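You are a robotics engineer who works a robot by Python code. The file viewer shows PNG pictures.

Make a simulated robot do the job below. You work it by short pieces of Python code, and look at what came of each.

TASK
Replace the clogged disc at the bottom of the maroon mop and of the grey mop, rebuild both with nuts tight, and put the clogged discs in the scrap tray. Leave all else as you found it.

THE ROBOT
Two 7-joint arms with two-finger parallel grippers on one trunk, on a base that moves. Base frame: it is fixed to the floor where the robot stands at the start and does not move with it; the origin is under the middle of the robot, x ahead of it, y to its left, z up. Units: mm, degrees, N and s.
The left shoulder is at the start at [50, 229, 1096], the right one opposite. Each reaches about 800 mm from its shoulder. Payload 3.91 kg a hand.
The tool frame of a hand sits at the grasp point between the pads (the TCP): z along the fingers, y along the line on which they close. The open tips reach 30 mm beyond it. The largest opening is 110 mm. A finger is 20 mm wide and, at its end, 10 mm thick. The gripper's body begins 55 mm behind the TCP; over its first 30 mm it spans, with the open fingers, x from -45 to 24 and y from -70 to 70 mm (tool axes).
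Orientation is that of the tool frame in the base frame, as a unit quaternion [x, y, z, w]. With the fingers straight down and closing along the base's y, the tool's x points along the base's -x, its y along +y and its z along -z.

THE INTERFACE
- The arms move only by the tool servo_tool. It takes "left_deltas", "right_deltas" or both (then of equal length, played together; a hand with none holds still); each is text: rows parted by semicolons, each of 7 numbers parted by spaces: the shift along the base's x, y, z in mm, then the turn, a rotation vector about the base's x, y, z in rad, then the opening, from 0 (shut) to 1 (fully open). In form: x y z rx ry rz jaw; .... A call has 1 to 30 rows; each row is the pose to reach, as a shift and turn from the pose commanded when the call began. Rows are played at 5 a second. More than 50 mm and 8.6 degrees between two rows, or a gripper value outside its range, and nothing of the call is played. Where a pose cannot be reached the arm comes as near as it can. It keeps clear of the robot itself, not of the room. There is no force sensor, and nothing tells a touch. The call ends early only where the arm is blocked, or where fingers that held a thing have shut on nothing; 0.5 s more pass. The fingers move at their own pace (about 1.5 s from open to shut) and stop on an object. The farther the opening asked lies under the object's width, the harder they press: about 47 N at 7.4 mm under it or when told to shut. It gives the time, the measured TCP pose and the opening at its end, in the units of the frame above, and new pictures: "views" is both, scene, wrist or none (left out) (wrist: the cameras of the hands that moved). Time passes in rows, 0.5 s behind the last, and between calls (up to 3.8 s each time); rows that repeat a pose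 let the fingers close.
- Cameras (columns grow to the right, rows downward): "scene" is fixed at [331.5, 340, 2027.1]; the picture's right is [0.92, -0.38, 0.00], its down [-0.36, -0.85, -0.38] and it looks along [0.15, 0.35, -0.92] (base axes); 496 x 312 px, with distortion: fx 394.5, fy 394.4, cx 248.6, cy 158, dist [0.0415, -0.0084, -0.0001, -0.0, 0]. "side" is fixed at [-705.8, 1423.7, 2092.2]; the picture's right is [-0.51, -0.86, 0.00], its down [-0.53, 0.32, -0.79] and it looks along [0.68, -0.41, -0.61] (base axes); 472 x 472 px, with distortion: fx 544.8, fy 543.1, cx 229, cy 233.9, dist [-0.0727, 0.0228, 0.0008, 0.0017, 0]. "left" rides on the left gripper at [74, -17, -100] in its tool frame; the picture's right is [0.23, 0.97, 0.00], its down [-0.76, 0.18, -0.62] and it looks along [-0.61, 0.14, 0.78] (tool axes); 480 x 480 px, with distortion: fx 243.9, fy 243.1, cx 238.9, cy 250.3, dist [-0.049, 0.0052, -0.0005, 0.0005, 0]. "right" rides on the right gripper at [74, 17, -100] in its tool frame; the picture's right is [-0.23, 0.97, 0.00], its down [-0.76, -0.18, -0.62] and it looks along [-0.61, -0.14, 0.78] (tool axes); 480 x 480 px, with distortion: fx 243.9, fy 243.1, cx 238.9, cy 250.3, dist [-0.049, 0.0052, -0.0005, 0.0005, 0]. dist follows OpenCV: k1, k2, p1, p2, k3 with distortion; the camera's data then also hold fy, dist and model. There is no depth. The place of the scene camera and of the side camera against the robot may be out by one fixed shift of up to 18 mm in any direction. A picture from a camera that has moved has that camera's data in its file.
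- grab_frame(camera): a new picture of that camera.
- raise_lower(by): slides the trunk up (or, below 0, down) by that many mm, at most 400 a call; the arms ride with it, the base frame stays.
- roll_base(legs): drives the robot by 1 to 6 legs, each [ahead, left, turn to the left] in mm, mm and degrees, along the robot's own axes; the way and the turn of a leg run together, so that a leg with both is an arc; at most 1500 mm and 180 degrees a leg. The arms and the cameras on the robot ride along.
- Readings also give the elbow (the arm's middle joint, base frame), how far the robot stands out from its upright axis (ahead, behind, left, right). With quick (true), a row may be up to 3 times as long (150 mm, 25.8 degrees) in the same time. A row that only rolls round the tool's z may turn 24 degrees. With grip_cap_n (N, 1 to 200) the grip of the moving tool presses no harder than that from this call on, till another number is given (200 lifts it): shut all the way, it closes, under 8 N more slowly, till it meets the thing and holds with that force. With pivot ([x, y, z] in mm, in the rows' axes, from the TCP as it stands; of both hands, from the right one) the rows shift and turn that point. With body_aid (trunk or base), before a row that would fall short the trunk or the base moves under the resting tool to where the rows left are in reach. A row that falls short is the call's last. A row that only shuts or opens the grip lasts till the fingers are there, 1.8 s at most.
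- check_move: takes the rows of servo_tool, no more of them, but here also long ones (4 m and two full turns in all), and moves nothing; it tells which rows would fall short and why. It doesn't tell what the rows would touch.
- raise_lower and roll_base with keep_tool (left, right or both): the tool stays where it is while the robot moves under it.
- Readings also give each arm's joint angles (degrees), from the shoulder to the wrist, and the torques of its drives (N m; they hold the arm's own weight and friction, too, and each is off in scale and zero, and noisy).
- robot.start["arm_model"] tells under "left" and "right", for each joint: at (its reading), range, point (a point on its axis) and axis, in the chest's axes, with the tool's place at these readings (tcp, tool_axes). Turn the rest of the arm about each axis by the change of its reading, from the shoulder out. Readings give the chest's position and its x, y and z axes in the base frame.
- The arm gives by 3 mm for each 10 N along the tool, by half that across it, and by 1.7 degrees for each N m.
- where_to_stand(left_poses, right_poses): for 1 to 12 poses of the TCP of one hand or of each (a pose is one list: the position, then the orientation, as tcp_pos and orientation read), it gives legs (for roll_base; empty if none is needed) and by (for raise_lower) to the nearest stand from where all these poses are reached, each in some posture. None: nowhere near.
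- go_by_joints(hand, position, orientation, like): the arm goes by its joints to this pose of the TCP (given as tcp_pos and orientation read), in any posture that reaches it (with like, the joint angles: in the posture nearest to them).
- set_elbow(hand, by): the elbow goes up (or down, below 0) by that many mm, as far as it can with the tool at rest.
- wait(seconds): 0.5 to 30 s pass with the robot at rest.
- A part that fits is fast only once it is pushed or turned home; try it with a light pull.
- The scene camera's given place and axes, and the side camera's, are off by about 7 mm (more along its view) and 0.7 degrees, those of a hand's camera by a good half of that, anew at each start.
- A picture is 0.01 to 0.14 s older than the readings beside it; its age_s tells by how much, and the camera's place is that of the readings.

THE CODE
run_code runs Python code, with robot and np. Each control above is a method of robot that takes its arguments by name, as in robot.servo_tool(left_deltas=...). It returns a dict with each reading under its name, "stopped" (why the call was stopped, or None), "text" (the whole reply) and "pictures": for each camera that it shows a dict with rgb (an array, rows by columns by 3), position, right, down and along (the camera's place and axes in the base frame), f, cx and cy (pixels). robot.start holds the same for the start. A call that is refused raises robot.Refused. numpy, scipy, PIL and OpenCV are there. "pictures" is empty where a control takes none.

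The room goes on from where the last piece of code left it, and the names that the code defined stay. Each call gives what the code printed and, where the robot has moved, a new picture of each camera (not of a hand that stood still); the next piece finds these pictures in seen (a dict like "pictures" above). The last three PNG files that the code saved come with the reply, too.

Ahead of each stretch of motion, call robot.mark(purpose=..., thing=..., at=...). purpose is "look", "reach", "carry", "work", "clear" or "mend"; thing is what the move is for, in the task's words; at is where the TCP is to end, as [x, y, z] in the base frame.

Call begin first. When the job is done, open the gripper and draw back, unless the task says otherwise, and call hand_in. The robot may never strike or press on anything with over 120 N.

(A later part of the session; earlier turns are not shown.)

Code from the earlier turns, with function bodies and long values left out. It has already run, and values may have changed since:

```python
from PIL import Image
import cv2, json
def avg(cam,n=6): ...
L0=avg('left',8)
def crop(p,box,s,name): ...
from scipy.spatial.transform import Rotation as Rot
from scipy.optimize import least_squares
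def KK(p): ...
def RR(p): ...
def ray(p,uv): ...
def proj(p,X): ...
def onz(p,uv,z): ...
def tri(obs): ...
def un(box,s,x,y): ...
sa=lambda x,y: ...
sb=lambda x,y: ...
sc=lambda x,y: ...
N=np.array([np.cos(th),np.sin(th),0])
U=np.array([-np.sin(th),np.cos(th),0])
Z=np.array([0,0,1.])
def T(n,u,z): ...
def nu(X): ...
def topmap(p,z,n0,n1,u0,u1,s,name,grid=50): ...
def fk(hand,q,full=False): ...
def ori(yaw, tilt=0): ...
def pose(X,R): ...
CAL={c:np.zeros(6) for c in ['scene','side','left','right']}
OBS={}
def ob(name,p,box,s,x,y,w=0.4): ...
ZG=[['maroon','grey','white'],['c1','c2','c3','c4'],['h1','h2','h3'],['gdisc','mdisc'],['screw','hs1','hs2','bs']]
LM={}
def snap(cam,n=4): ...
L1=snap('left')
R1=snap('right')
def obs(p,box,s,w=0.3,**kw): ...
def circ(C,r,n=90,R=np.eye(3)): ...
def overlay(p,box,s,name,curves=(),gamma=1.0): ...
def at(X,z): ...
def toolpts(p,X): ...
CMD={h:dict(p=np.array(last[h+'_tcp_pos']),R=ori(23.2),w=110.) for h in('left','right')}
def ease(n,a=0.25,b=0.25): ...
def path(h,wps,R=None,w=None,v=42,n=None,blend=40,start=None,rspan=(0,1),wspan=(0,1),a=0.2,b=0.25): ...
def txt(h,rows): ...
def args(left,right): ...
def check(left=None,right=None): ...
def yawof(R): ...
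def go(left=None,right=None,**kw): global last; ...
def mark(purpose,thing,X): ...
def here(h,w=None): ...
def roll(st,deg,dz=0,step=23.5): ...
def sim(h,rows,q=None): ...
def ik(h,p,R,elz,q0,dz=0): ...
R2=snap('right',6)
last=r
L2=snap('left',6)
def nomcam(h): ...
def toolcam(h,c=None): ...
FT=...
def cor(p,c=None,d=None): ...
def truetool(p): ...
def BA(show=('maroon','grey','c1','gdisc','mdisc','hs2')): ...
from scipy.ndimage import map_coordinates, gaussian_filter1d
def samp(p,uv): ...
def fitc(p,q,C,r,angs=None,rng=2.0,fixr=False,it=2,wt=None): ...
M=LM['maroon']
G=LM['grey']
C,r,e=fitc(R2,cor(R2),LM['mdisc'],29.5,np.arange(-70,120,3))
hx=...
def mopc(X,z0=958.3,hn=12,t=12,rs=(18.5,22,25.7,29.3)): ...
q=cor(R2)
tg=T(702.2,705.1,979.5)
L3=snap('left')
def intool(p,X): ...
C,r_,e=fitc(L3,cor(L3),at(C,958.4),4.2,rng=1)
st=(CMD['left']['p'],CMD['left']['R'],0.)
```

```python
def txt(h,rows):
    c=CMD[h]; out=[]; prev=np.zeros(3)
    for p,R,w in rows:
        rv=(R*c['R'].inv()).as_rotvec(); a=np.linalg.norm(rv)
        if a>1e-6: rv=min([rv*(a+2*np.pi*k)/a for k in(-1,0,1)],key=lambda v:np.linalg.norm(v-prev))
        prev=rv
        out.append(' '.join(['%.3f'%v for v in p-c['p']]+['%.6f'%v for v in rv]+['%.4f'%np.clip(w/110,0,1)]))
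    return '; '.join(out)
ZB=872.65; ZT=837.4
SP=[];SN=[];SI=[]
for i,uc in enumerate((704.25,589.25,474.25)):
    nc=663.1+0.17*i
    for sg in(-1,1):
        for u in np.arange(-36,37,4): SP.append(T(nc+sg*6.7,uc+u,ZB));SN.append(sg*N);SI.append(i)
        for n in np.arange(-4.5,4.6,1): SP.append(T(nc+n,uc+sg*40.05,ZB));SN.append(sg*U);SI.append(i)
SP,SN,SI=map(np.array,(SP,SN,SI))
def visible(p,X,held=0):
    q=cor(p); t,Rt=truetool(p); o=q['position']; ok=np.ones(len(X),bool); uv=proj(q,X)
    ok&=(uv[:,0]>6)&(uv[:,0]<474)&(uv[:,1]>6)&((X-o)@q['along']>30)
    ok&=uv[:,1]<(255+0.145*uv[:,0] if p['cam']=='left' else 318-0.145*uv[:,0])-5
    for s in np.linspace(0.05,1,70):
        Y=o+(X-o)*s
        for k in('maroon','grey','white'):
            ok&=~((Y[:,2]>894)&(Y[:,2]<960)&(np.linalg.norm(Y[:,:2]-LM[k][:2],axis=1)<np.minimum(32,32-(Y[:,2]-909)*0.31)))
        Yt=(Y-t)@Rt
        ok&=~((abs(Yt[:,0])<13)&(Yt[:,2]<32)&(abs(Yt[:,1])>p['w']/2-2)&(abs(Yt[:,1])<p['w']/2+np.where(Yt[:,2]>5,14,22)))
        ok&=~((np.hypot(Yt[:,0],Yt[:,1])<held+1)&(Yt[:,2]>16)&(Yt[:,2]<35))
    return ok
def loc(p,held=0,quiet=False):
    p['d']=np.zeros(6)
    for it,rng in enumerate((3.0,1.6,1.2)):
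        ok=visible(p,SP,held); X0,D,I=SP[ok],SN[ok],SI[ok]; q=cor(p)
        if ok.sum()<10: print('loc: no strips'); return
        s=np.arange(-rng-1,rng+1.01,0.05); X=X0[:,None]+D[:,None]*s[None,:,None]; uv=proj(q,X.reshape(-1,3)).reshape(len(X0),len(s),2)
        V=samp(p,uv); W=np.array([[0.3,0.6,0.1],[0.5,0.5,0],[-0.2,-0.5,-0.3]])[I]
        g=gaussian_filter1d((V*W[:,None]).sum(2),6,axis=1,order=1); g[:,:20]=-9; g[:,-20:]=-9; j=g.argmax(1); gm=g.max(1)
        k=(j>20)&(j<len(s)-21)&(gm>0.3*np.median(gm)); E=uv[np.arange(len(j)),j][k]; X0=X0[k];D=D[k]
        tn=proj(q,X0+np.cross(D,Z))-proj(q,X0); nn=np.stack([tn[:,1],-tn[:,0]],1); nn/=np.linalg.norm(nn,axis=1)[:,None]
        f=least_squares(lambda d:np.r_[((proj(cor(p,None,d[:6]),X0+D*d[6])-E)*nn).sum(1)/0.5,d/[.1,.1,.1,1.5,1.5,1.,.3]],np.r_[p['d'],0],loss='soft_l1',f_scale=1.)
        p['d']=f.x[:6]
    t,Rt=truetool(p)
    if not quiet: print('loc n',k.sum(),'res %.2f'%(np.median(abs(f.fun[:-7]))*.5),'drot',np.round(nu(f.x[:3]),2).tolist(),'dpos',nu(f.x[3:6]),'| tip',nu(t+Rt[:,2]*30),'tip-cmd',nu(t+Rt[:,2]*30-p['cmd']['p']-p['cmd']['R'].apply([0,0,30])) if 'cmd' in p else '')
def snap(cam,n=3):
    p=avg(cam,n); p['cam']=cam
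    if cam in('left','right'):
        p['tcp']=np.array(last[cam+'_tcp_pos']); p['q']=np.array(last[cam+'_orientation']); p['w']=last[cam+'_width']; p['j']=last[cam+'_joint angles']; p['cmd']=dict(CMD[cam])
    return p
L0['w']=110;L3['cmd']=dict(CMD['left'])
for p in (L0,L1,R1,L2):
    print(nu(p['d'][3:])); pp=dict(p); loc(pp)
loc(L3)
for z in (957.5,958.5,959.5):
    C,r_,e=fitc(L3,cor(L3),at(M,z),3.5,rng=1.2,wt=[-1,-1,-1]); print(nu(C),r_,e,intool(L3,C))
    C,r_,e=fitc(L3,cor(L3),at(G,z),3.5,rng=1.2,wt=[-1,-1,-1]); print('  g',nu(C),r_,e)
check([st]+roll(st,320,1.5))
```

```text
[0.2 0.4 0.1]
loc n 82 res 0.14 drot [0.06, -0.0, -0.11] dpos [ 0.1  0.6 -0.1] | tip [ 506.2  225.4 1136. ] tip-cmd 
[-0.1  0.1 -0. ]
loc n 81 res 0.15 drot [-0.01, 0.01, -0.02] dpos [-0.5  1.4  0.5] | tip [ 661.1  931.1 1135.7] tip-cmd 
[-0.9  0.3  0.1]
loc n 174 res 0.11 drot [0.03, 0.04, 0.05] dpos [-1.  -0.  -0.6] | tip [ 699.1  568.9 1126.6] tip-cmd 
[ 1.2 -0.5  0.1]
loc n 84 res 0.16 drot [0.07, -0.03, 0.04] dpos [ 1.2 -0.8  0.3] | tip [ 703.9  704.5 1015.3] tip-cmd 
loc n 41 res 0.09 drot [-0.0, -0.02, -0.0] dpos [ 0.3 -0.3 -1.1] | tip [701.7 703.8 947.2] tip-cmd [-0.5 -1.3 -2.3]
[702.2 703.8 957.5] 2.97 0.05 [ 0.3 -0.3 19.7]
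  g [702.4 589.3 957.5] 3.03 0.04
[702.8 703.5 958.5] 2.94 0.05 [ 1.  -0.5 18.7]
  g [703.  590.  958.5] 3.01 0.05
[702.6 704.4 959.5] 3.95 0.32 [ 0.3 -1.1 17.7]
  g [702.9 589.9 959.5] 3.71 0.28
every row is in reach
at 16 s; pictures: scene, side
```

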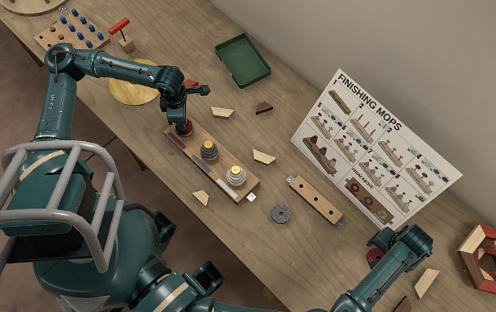

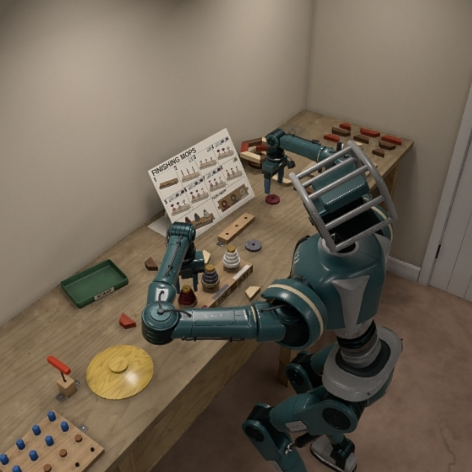

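```python
tg=T(703.0,705.3,980.7); R_=CMD['left']['R']
mark('work','nut of the maroon mop',tg+Z*1.3)
st=(tg,R_,0.)
go([(tg,R_,34.),st]+roll(st,320,1.3))
L4=snap('left'); loc(L4,13)
def nutfit(p,z=958.5,X=None):
    tc=toolcam(p['cam']); out=[]
    for zt in (18,20,22):
        C,r_,e=fitc(p,tc,[0,0,zt],13.0,np.arange(100,260,3)); C2,r2,e2=fitc(p,tc,C,4.0,rng=1.2,wt=[1,1,-1]); print('zt',zt,'rim',C,r_,e,'bore',C2,r2,e2)
nutfit(L4); nutfit(L3)
Image.fromarray(np.hstack([overlay(p,(195,130,305,270),7,None,[],0.8) for p in (L3,L4)])).save('a.png')
```

```text
t 20.9 left 18 cmd [703.  705.3 982. ] yaw 120 err [-1.   1.8  0.2] [-0.2  0.  -0. ] w 25.7 
   j [114.1, 45.6, -105.4, 110.9, 106.4, -86.2, 159.3] tq [11.52, -0.52, 7.06, -3.26, 0.05, -0.24, -0.06] elb [ 545.2  963.4 1183.1] chest 1097.7
loc n 58 res 0.06 drot [0.0, -0.01, 0.08] dpos [-0.3 -1.4 -1.5] | tip [702.3 704.  948.8] tip-cmd [-0.7 -1.3 -3.2]
zt 18 rim [ 1.5 -0.5 18. ] 12.14 0.1 bore [ 1.4 -0.6 18. ] 4.09 0.01
zt 20 rim [ 0.1 -0.3 20. ] 12.17 0.15 bore [ 0.2 -0.2 20. ] 4.16 0.03
zt 22 rim [-1.2  0.1 22. ] 12.29 0.16 bore [-1.   0.1 22. ] 4.22 0.01
zt 18 rim [ 2.6 -1.1 18. ] 13.11 0.09 bore [ 1.6 -0.7 18. ] 4.11 0.06
zt 20 rim [ 1.6 -0.8 20. ] 13.46 0.11 bore [ 0.3 -0.3 20. ] 4.17 0.06
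zt 22 rim [ 0.3 -0.4 22. ] 13.68 0.1 bore [-0.9  0.  22. ] 4.24 0.06
at 21 s; pictures: scene, left, side, a.png
```

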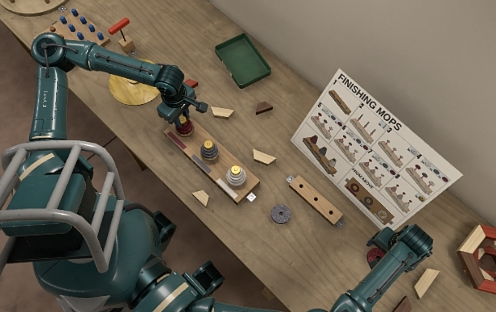

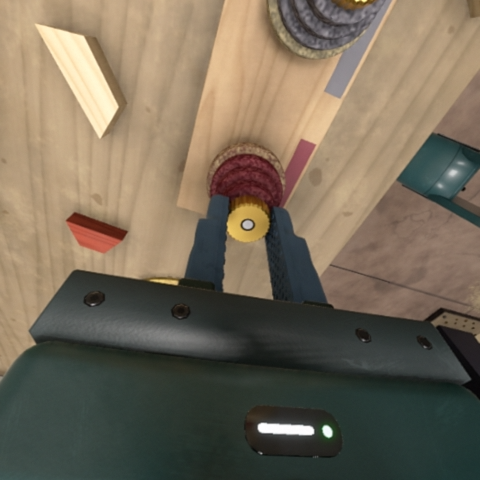

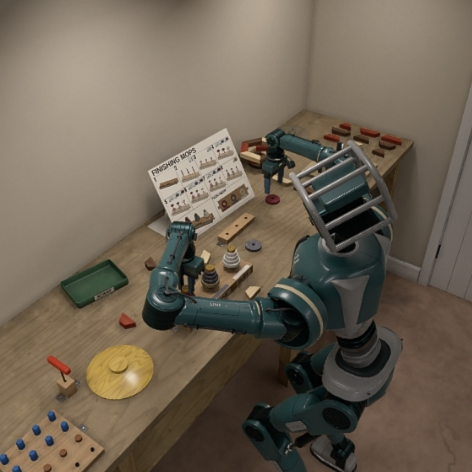

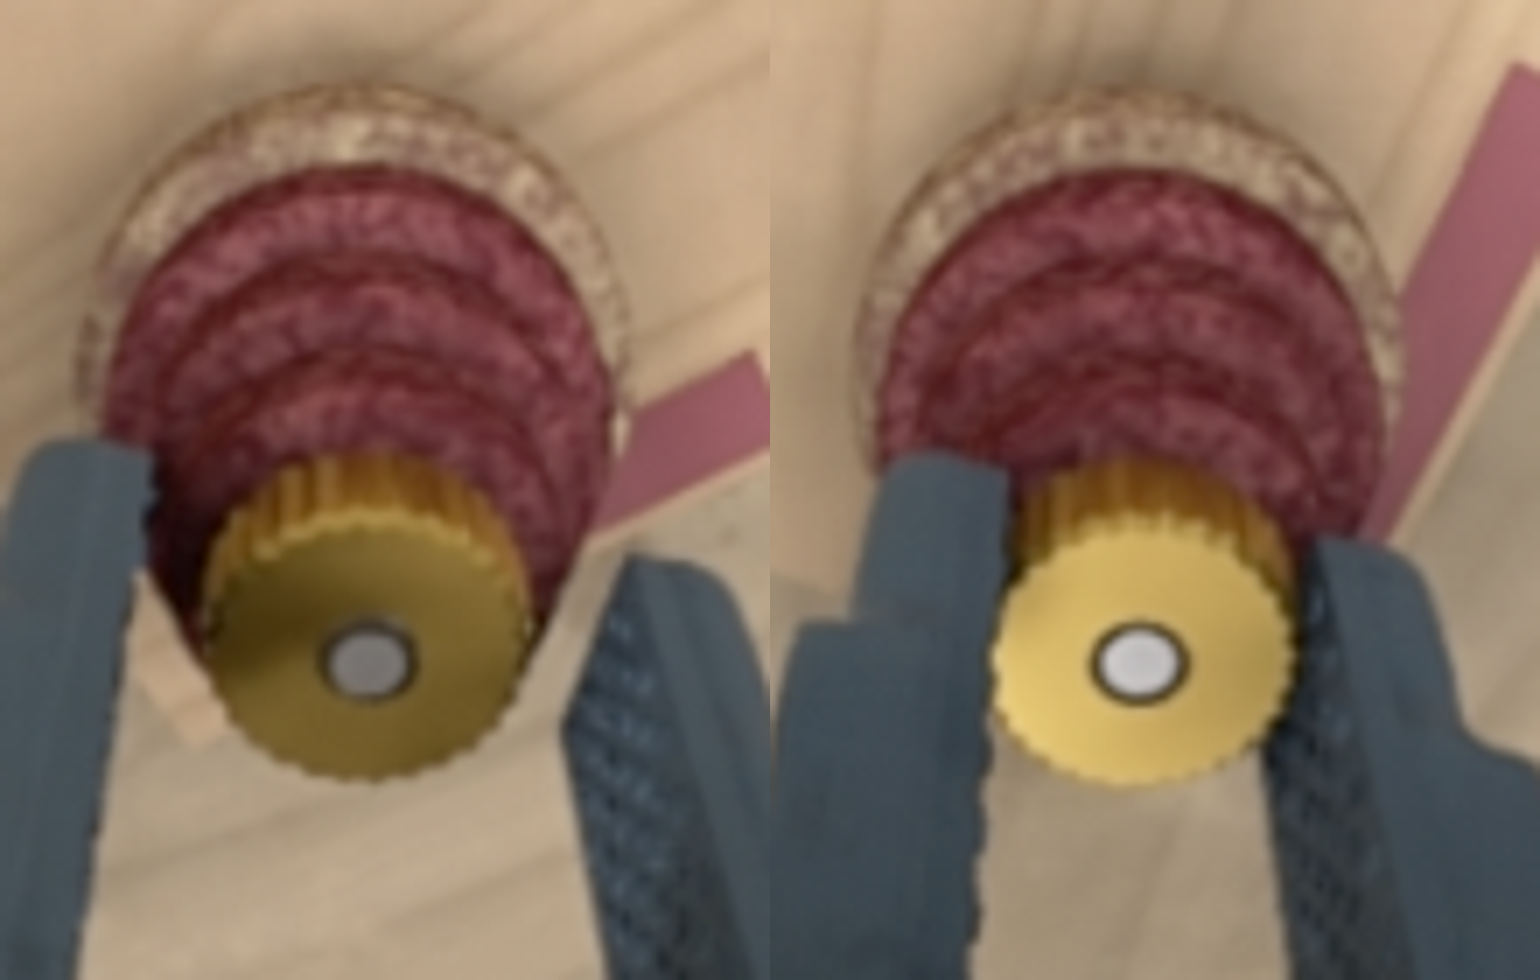

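```python
def ortho(p,C,half=35,s=10,q=None,gamma=0.8):
    g=np.arange(half,-half,-1/s); uu,nn=np.meshgrid(g,g); X=np.array(C)+nn.reshape(-1,1)*N+uu.reshape(-1,1)*U
    uv=proj(q or cor(p),X).reshape(len(g),len(g),2).astype(np.float32)
    return cv2.remap((255*(p['rgb']/255.)**gamma).astype(np.uint8),uv[...,0],uv[...,1],cv2.INTER_CUBIC)
Image.fromarray(np.hstack([ortho(p,at(M,909)) for p in (L3,L4)])).save('a.png')
L4=snap('left',8); loc(L4,13)
Image.fromarray(np.hstack([overlay(p,(233,210,263,240),24,None,[],1) for p in (L3,L4)])).save('b.png')
for p in (L3,L4):
    tc=toolcam('left'); a=fitc(p,tc,[0.2,-0.2,20],4.1,rng=.8,wt=[1,1,-1]); b=fitc(p,tc,[0.2,-0.2,20],3.1,rng=.8,wt=[-1,-1,-1]); print(np.round(a[0],2).tolist(),a[1:],np.round(b[0],2).tolist(),b[1:])
```

```text
loc n 58 res 0.08 drot [0.0, -0.01, 0.08] dpos [-0.3 -1.4 -1.5] | tip [702.3 704.  948.8] tip-cmd [-0.7 -1.3 -3.2]
[0.32, -0.34, 20.0] (np.float64(4.18), 0.05) [0.16, -0.28, 20.0] (np.float64(2.98), 0.05)
[0.2, -0.21, 20.0] (np.float64(4.16), 0.04) [0.29, -0.24, 20.0] (np.float64(3.0), 0.0)
at 21 s; pictures: a.png, b.png
```

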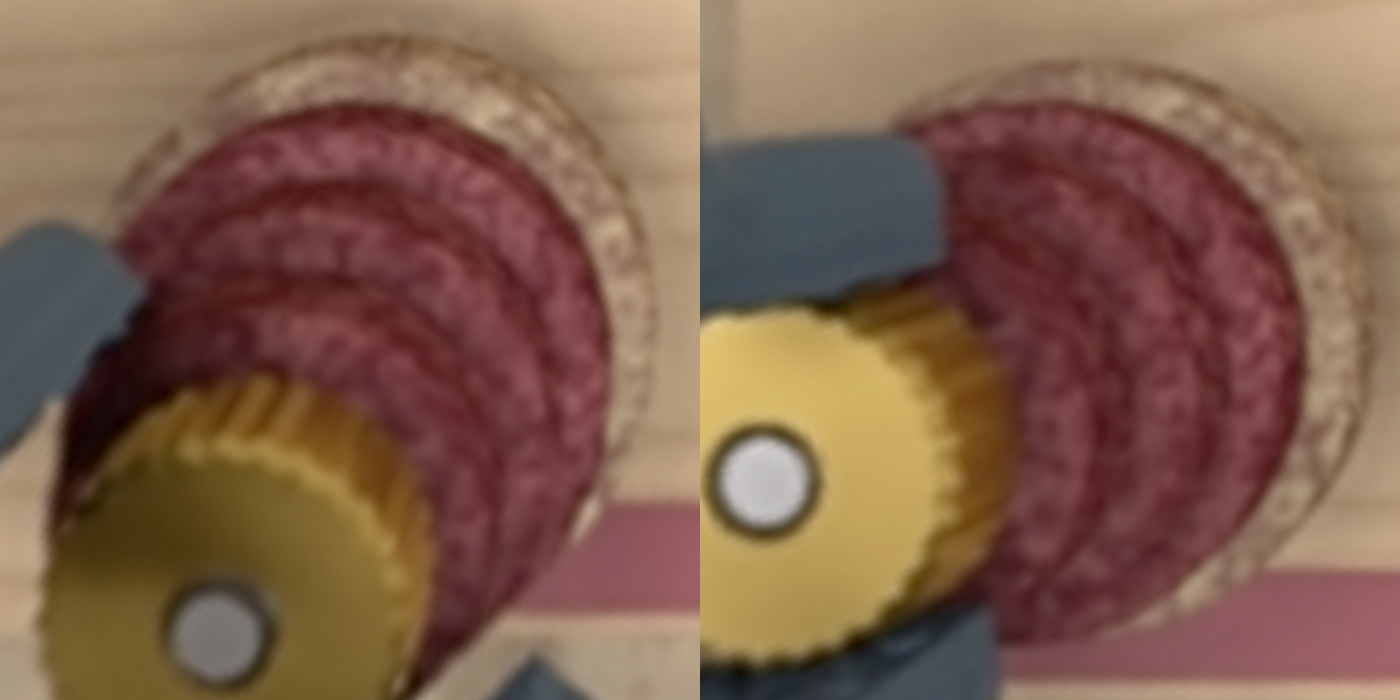

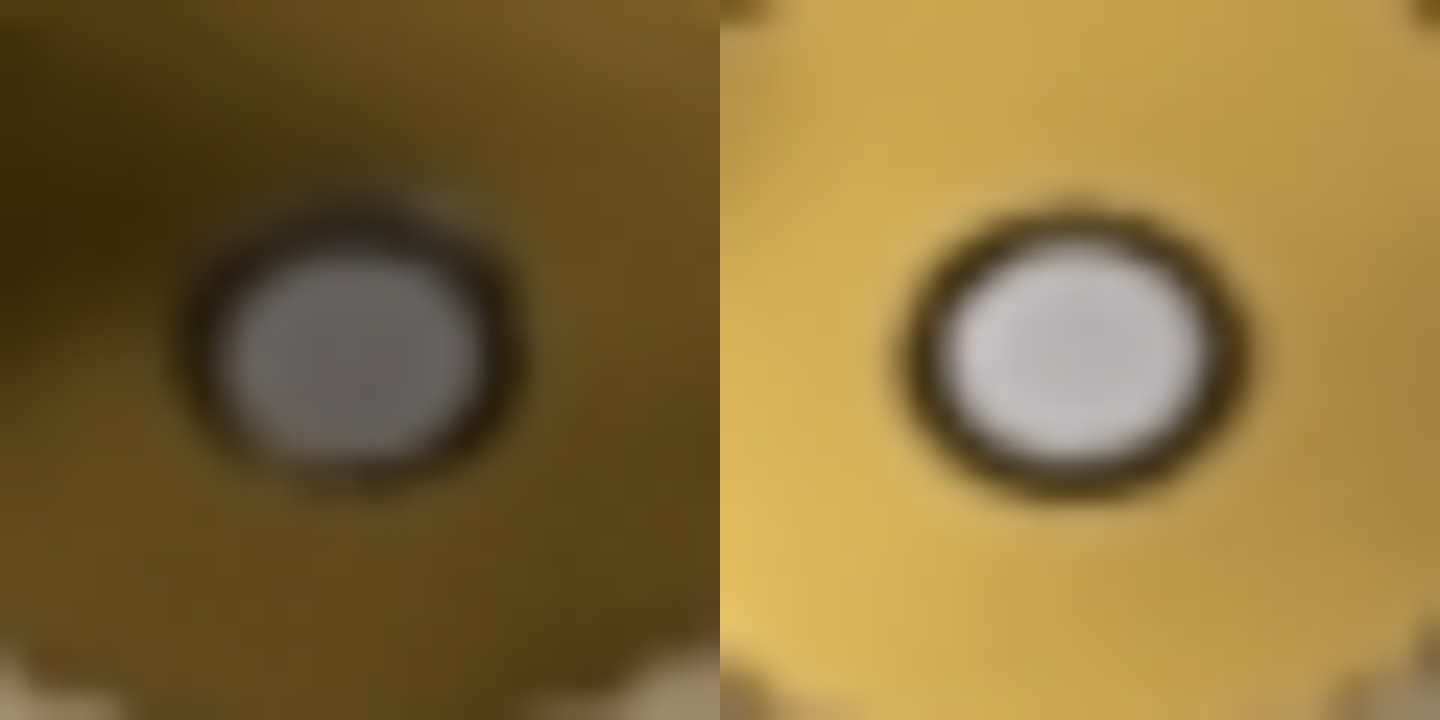

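```python
def polar(p,C,rs,q=None):
    a=np.radians(np.arange(0,360,0.25)); D=np.stack([np.cos(a),np.sin(a),0*a],1); X=np.array(C)+D[None]*np.array(rs)[:,None,None]
    return samp(p,proj(q or cor(p),X.reshape(-1,3)).reshape(len(rs),len(a),2))
ims=[]
for z,r0,r1 in ((909,24,31),(921.5,19,26),(934,15,22)):
    for p in (L2,L3,L4): ims.append(polar(p,at(M,z),np.arange(r0,r1,0.1)))
    ims.append(np.zeros((8,1440,3)))
Image.fromarray(np.clip(np.vstack(ims)*1.3,0,255).astype(np.uint8)).save('a.png')
print(last['text'])
```

```text
t: 20.9
left_tcp_pos: [369.9, 925.2, 982.2]
left_orientation: [0.866, -0.5, 0.001, 0.001]
left_width: 25.7
left_joint angles: [114.1, 45.6, -105.4, 110.9, 106.4, -86.2, 159.3]
left_joint torques: [11.52, -0.52, 7.06, -3.26, 0.05, -0.24, -0.06]
left_elbow: [125.4, 1099.8, 1183.1]
right_tcp_pos: [752.8, 337.0, 934.8]
right_orientation: [-0.198, 0.98, 0.0, 0.001]
right_width: 85.4
right_joint angles: [98.2, 55.9, -99.7, 53.4, 95.5, -90.3, -2.5]
right_joint torques: [11.62, -2.1, 4.53, -0.25, -0.03, 0.07, -0.05]
right_elbow: [464.0, 250.6, 1120.2]
left joints allow a turn about the tool's z of: [330.0, -10.0]
trunk travel left (down, up): [-316.0, 187.0]
robot x, y, heading: [55.4, 590.2, 23.5]
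stands out: [583.0, 295.0, 503.0, 567.0]
chest position: [58.2, 593.3, 1097.7]
chest axes: [[0.9192, 0.3938, -0.0003], [-0.3938, 0.9192, 0.0], [0.0002, 0.0001, 1.0]]
at 21 s; pictures: a.png
```

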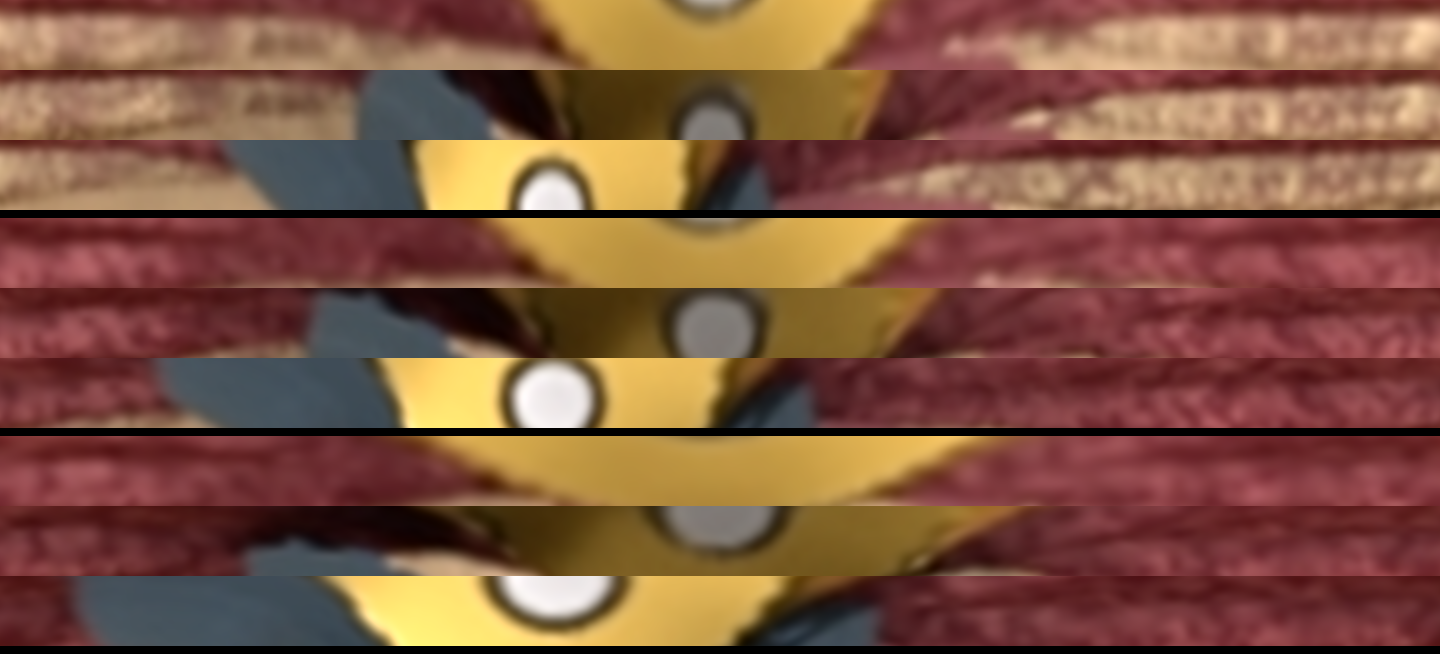

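```python
p_,R_,w_=here('left')
mark('work','nut of the maroon mop',p_+Z*2.5)
go([(p_+Z*2.5,R_,0.)])
L5=snap('left',5); loc(L5,13)
def tipfit(p):
    tc=toolcam(p['cam']); a=fitc(p,tc,[0.2,-0.2,20],4.1,rng=1.,wt=[1,1,-1],it=3); b=fitc(p,tc,a[0],3.1,rng=.8,wt=[-1,-1,-1]); print('bore',np.round(a[0],2).tolist(),a[1:],'tip',np.round(b[0],2).tolist(),b[1:])
tipfit(L5)
def pair(*ps,box=(195,130,305,270),s=6,name='a.png',gamma=0.8): Image.fromarray(np.hstack([overlay(p,box,s,None,[],gamma) for p in ps])).save(name)
pair(L4,L5)
```

```text
t 21.3 left 1 cmd [703.  705.3 984.5] yaw 120 err [-0.9  1.8 -2.2] [-0.2  0.1 -0. ] w 25.7 
   j [114.2, 45.6, -105.3, 110.9, 106.5, -86.3, 159.2] tq [13.14, -0.03, 8.07, -3.79, 0.05, -0.23, -0.06] elb [ 545.2  963.4 1183.1] chest 1097.6
loc n 58 res 0.07 drot [-0.0, -0.01, 0.07] dpos [-0.3 -1.5 -1.5] | tip [702.4 704.  949. ] tip-cmd [-0.6 -1.3 -5.5]
bore [0.19, -0.22, 20.0] (np.float64(4.16), 0.0) tip [0.29, -0.24, 20.0] (np.float64(3.0), 0.0)
at 21 s; pictures: scene, side, a.png
```

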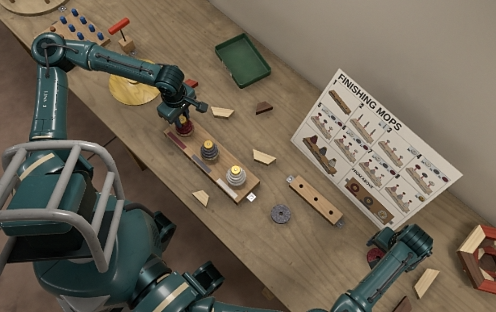

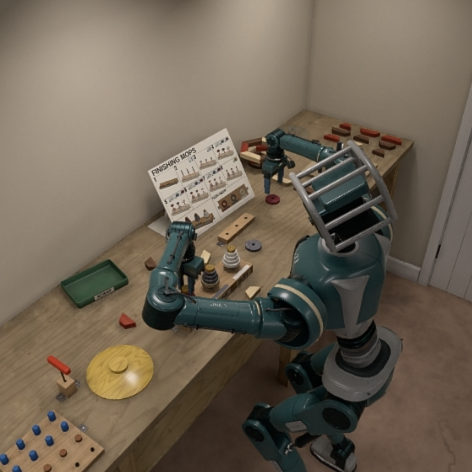

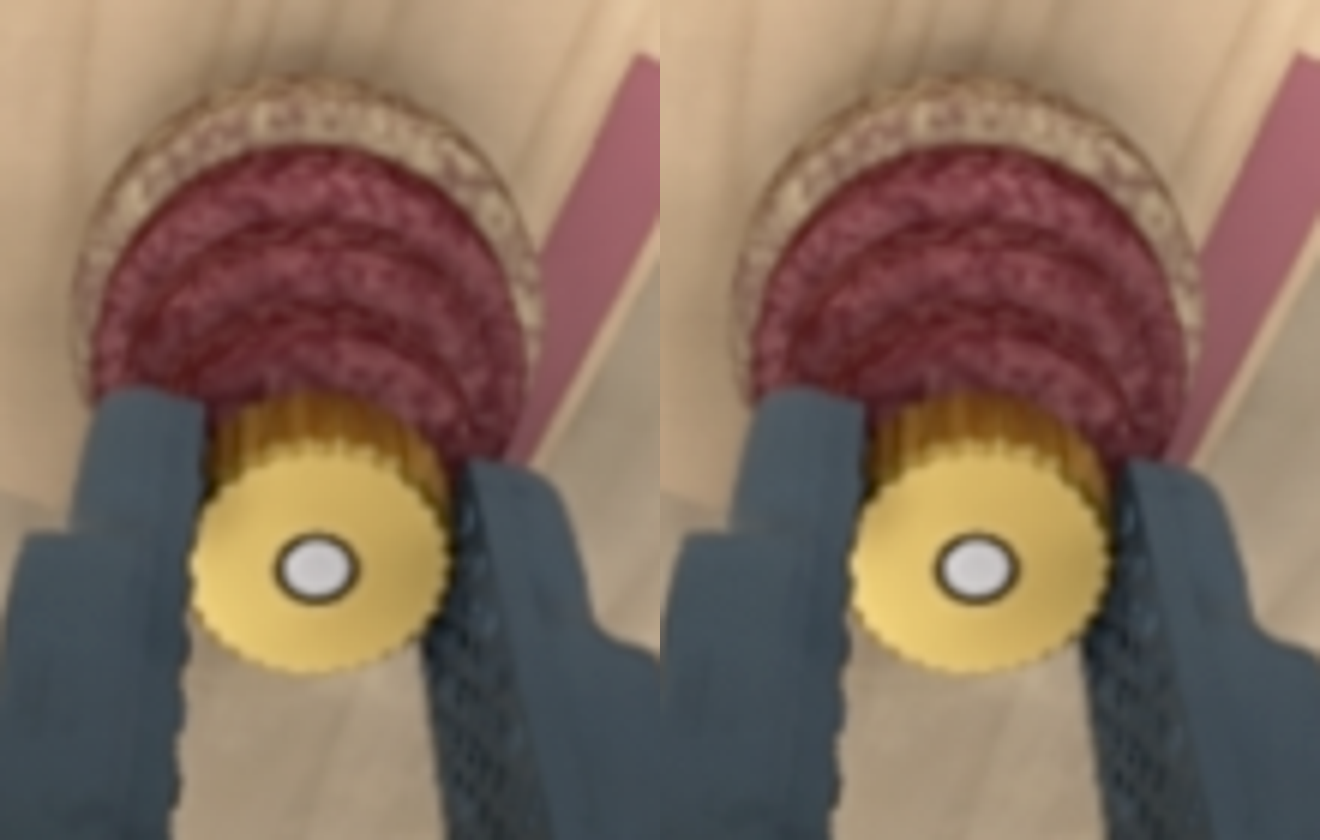

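```python
def roll(st,deg,dz=0,step=23.8):
    n=int(np.ceil(abs(deg)/step/0.93)); return [(st[0]+Z*dz*s,Rot.from_euler('z',deg*s,degrees=True)*st[1],st[2]) for s in ease(n,.07,.07)]
def back(X,deg,w=35.):
    p_,R_,w_=here('left'); st=(X,R_,w)
    go([(X,R_,w_),st]+roll(st,deg))
def stroke(deg,dz,**kw):
    st=here('left',0.); go([st]+roll(st,deg,dz),**kw)
MC=T(703.2,705.5,0)
mark('work','nut of the maroon mop',at(MC,985))
back(at(MC,982.2),-320)
p0=snap('left'); loc(p0); tipfit(p0)
stroke(320,3.2)
L6=snap('left',5); loc(L6,13); tipfit(L6); pair(p0,L6)
```

```text
t 26.1 left 17 cmd [703.2 705.5 982.2] yaw 160 err [ 0.1 -1.  -2. ] [ 0.1  0.2 -0. ] w 34.6 
   j [98.5, 46.5, -86.4, 110.5, 99.1, -97.2, -158.4] tq [9.35, 0.89, 5.37, -1.17, 0.01, 0.13, -0.01] elb [ 558.9  965.8 1134. ] chest 1095.9
loc n 41 res 0.10 drot [0.02, -0.03, 0.04] dpos [ 0.4 -0.5 -2.1] | tip [703.8 703.8 949.7] tip-cmd [ 0.6 -1.7 -2.5]
bore [-0.19, 0.42, 20.0] (np.float64(4.17), 0.05) tip [-0.11, 0.4, 20.0] (np.float64(3.01), 0.0)
t 30.0 left 16 cmd [703.2 705.5 985.4] yaw 120 err [ 0.1 -0.2 -2.1] [-0.3 -0.2 -0.2] w 26.0 
   j [114.4, 45.7, -105.5, 111.1, 106.5, -86.0, 159.4] tq [11.9, -0.29, 7.09, -2.74, -0.1, -0.57, -0.03] elb [ 545.3  961.9 1186.2] chest 1095.8
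loc n 58 res 0.08 drot [0.0, -0.01, 0.02] dpos [-0.  -0.  -2.3] | tip [702.3 703.6 950.3] tip-cmd [-0.9 -1.9 -5.1]
bore [0.03, -0.31, 20.0] (np.float64(4.16), 0.05) tip [0.38, -0.39, 20.0] (np.float64(2.96), 0.05)
at 30 s; pictures: scene, side, a.png
```

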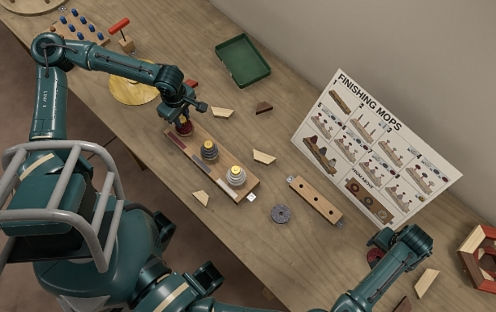

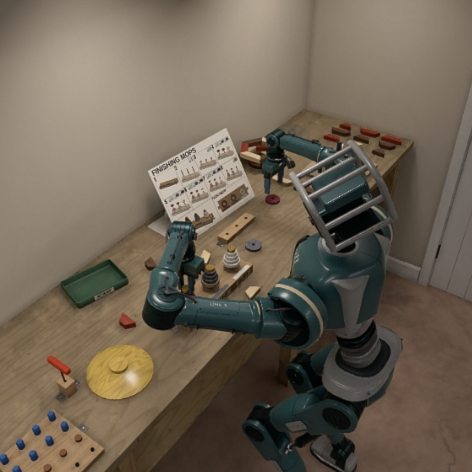

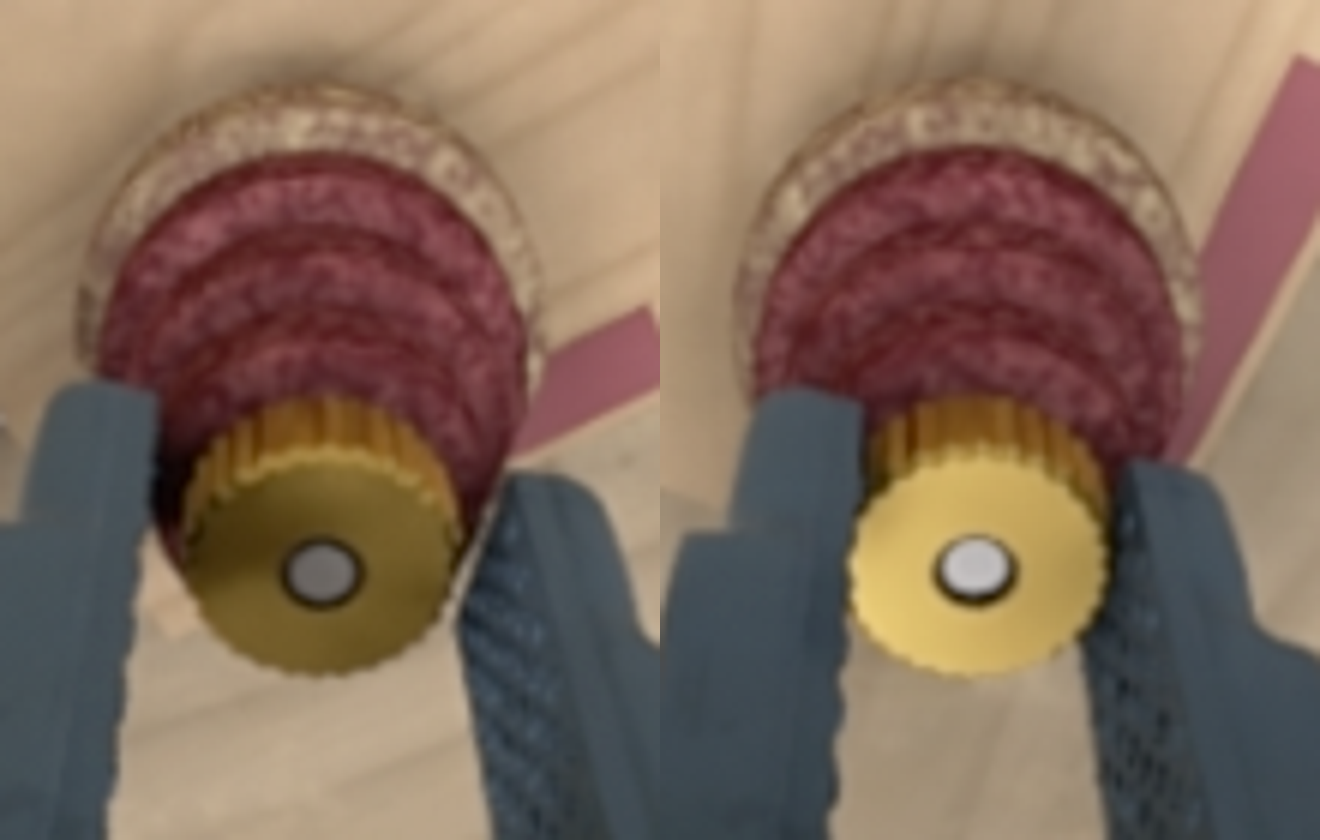

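```python
MC=T(703.1,706.0,0)
mark('work','nut of the maroon mop',at(MC,985.5))
back(at(MC,982.6),-320)
p0=snap('left'); loc(p0); tipfit(p0)
stroke(320,3.0)
L7=snap('left',5); loc(L7,13); tipfit(L7); pair(p0,L7)
```

```text
t 33.9 left 17 cmd [703.1 706.  982.6] yaw 160 err [ 0.2 -0.4  0.9] [ 0.  -0.2 -0.3] w 34.8 
   j [98.6, 46.6, -86.0, 110.8, 99.2, -97.5, -158.6] tq [9.53, 0.63, 5.67, -1.57, 0.01, 0.01, 0.0] elb [ 557.8  964.4 1130.5] chest 1095.6
loc n 41 res 0.10 drot [0.0, -0.03, 0.01] dpos [ 0.5 -0.6 -2.6] | tip [702.9 704.2 950.8] tip-cmd [-0.2 -1.8 -1.8]
bore [1.12, 0.35, 20.0] (np.float64(4.16), 0.04) tip [1.42, 0.3, 20.0] (np.float64(2.92), 0.03)
t 37.8 left 16 cmd [703.1 706.  985.6] yaw 120 err [ 0.1 -0.2 -0.8] [-0.2  0.1  0.1] w 25.5 
   j [114.7, 45.6, -105.8, 110.8, 106.9, -86.0, 159.2] tq [10.69, -0.1, 6.19, -2.57, -0.02, -0.08, -0.03] elb [ 545.4  961.  1187.7] chest 1097.1
loc n 58 res 0.10 drot [-0.03, -0.01, -0.05] dpos [-0.6 -0.6 -3.1] | tip [702.3 704.2 951.4] tip-cmd [-0.8 -1.8 -4.2]
bore [1.29, -0.41, 20.0] (np.float64(4.12), 0.09) tip [2.08, -0.63, 20.0] (np.float64(2.91), 0.09)
at 38 s; pictures: scene, side, a.png
```

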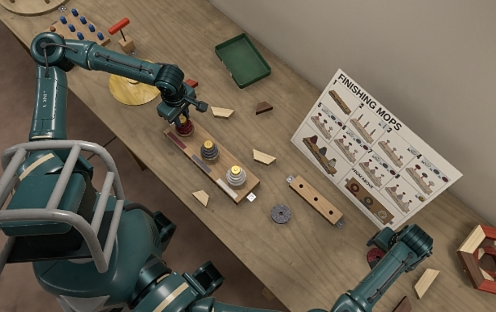

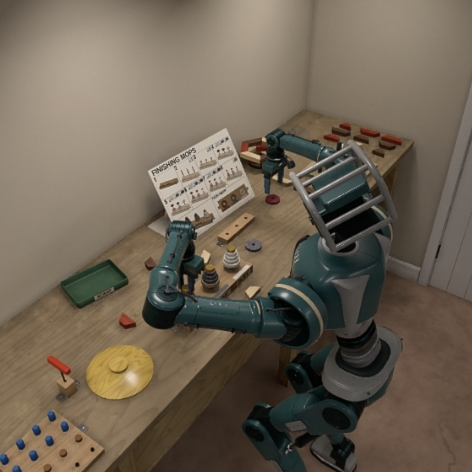

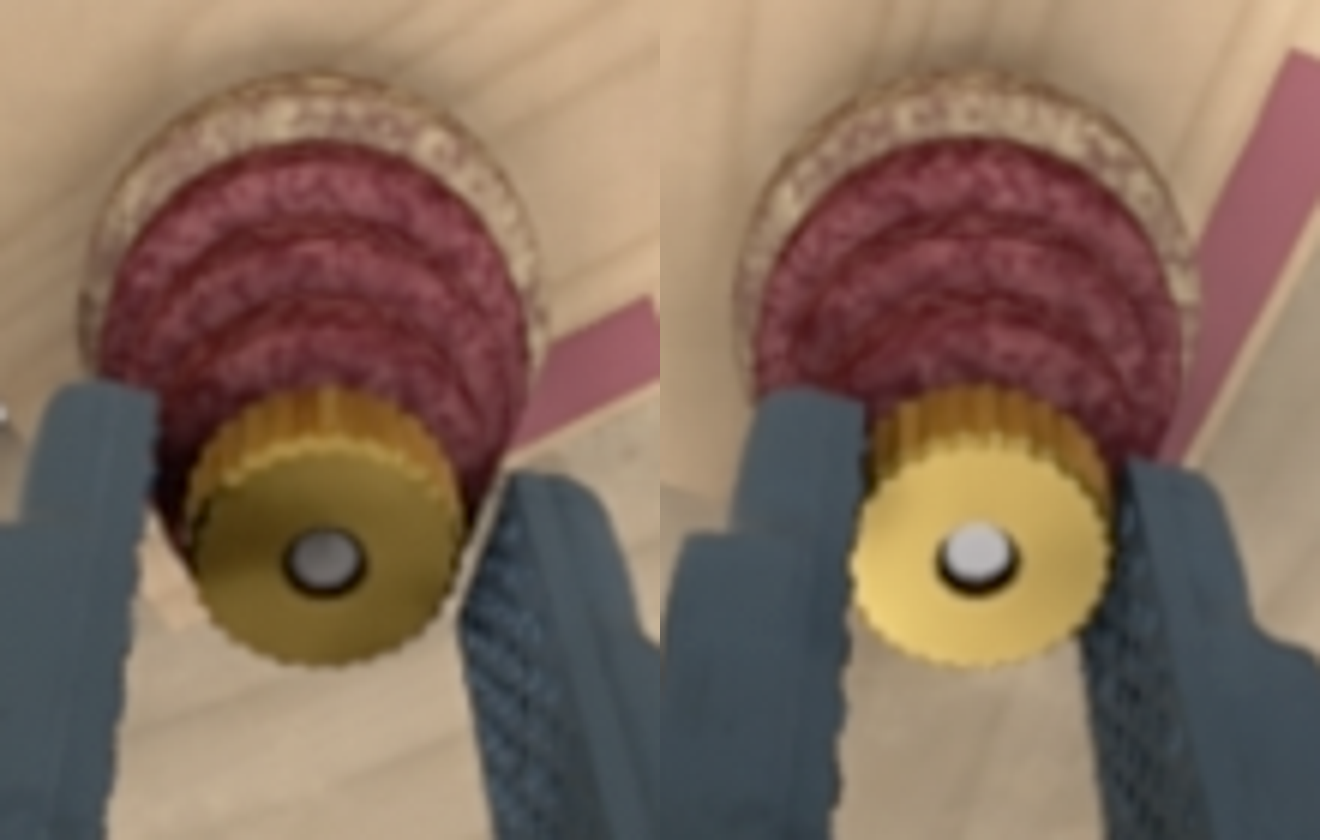

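```python
p_,R_,w_=here('left')
mark('work','nut of the maroon mop',p_+Z*2.5)
go([(p_+Z*2.5,R_,0.)])
L8=snap('left',5); loc(L8,13); tipfit(L8); pair(L7,L8)
```

```text
t 38.2 left 1 cmd [703.1 706.  988.1] yaw 120 err [ 0.1 -0.1 -3.3] [-0.4  0.1  0.3] w 25.5 
   j [114.7, 45.6, -105.7, 110.8, 107.0, -86.1, 159.2] tq [12.71, -0.02, 7.9, -3.57, 0.09, -0.35, -0.06] elb [ 545.4  961.  1187.7] chest 1096.9
loc n 58 res 0.08 drot [0.0, -0.01, 0.06] dpos [-0.2 -0.8 -2.9] | tip [702.6 704.1 951.7] tip-cmd [-0.5 -1.9 -6.4]
bore [1.28, -0.4, 20.0] (np.float64(4.11), 0.08) tip [2.09, -0.63, 20.0] (np.float64(2.93), 0.1)
at 38 s; pictures: scene, side, a.png
```

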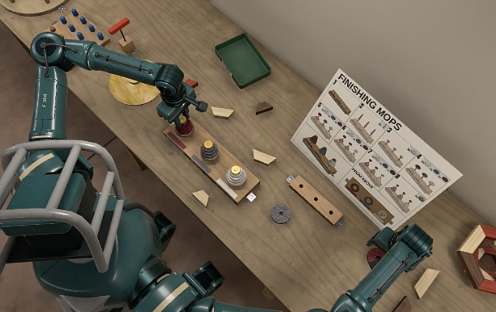

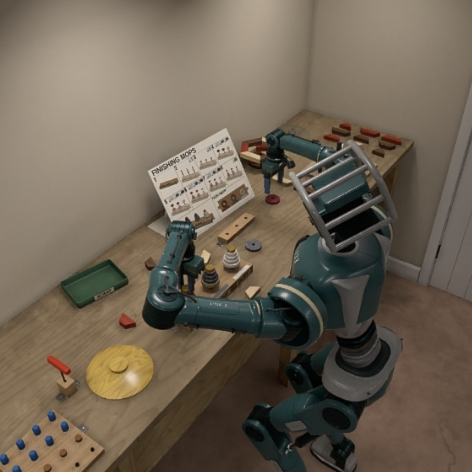

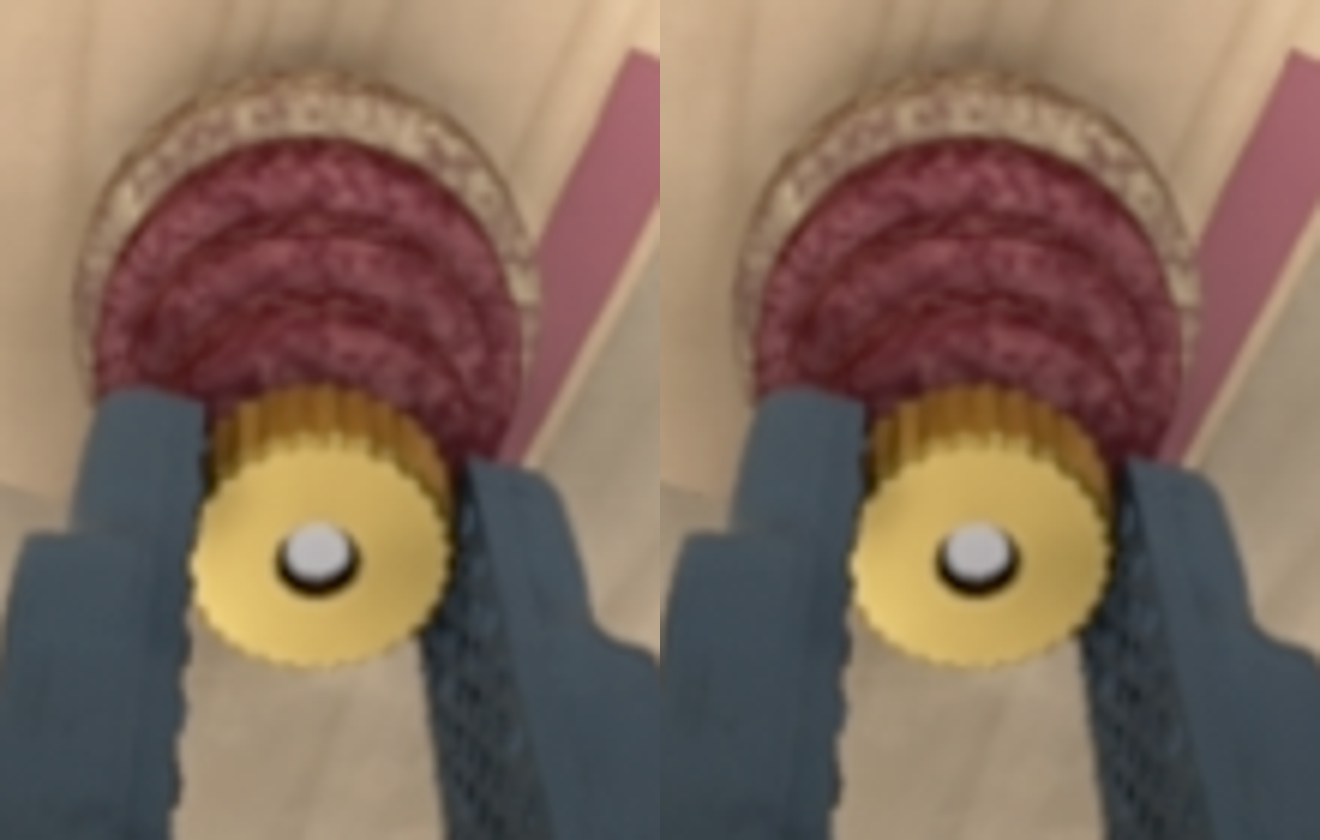

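```python
def tipz(p): t,Rt=truetool(p); return t+Rt[:,2]*30
zc=982.8; NS=3
for k in range(2):
    mark('work','nut of the maroon mop',at(MC,zc+4))
    back(at(MC,zc),-320)
    p0=snap('left'); loc(p0); tipfit(p0)
    stroke(320,4.0); NS+=1
    p1=snap('left',4); loc(p1,13); tipfit(p1); rise=tipz(p1)[2]-tipz(p0)[2]; print('stroke',NS,'rise',rise)
    zc+=0.7
    if rise>2.2: break
pair(p0,p1)
```

```text
t 42.2 left 17 cmd [703.1 706.  982.8] yaw 160 err [1.2 0.5 0.4] [ 0.1 -0.1 -0.3] w 35.3 
   j [98.6, 46.6, -86.0, 110.7, 99.2, -97.6, -158.5] tq [9.15, 0.22, 5.52, -1.58, -0.03, 0.05, -0.01] elb [ 558.5  965.3 1130.5] chest 1095.8
loc n 42 res 0.07 drot [-0.01, -0.04, 0.01] dpos [ 0.9 -0.9 -2.4] | tip [703.  704.4 951.1] tip-cmd [-0.1 -1.6 -1.7]
bore [0.74, 0.67, 20.0] (np.float64(4.14), 0.09) tip [1.67, 0.46, 20.0] (np.float64(2.86), 0.04)
t 46.4 left 16 cmd [703.1 706.  986.8] yaw 120 err [-0.7 -0.3 -2.2] [-0.2  0.1  0.3] w 24.8 
   j [113.9, 45.8, -104.7, 110.7, 106.6, -86.8, 159.3] tq [11.07, -0.16, 6.4, -4.15, -0.5, -0.28, 0.01] elb [ 543.7  961.5 1186.3] chest 1097.6
loc n 58 res 0.08 drot [-0.03, -0.01, -0.04] dpos [-0.4 -1.1 -3.1] | tip [702.4 704.4 952. ] tip-cmd [-0.7 -1.6 -4.8]
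bore [0.63, -0.21, 20.0] (np.float64(4.08), 0.05) tip [1.78, -0.45, 20.0] (np.float64(2.79), 0.05)
stroke 4 rise 0.8802102188966501
t 50.5 left 17 cmd [703.1 706.  983.5] yaw 160 err [ 0.4 -0.   0.9] [ 0.2  0.1 -0.2] w 34.8 
   j [98.5, 46.5, -85.8, 110.6, 99.2, -97.8, -158.5] tq [9.56, 0.94, 5.52, -1.18, -0.03, 0.14, 0.01] elb [ 557.5  964.9 1132.2] chest 1095.3
loc n 42 res 0.10 drot [0.02, -0.03, 0.01] dpos [ 0.6  0.1 -2.5] | tip [703.3 704.2 952.1] tip-cmd [ 0.2 -1.8 -1.4]
bore [0.22, 0.88, 20.0] (np.float64(4.16), 0.1) tip [1.25, 0.63, 20.0] (np.float64(2.63), 0.07)
t 54.3 left 16 cmd [703.1 706.  987.5] yaw 120 err [-0.3 -0.4  0.3] [-0.  -0.2  0.3] w 24.9 
   j [115.4, 45.5, -105.8, 110.7, 107.2, -86.3, 159.3] tq [9.76, -0.34, 5.39, -2.2, -0.04, 0.12, -0.08] elb [ 544.2  960.6 1188.5] chest 1095.9
loc n 58 res 0.07 drot [-0.0, -0.01, 0.0] dpos [-0.  -0.1 -1.8] | tip [702.4 704.4 955. ] tip-cmd [-0.7 -1.6 -2.5]
bore [-0.03, -0.03, 20.0] (np.float64(3.96), 0.05) tip [-0.37, -0.51, 20.0] (np.float64(2.21), 0.18)
stroke 5 rise 2.8240906225289564
at 54 s; pictures: scene, left, side, a.png
```

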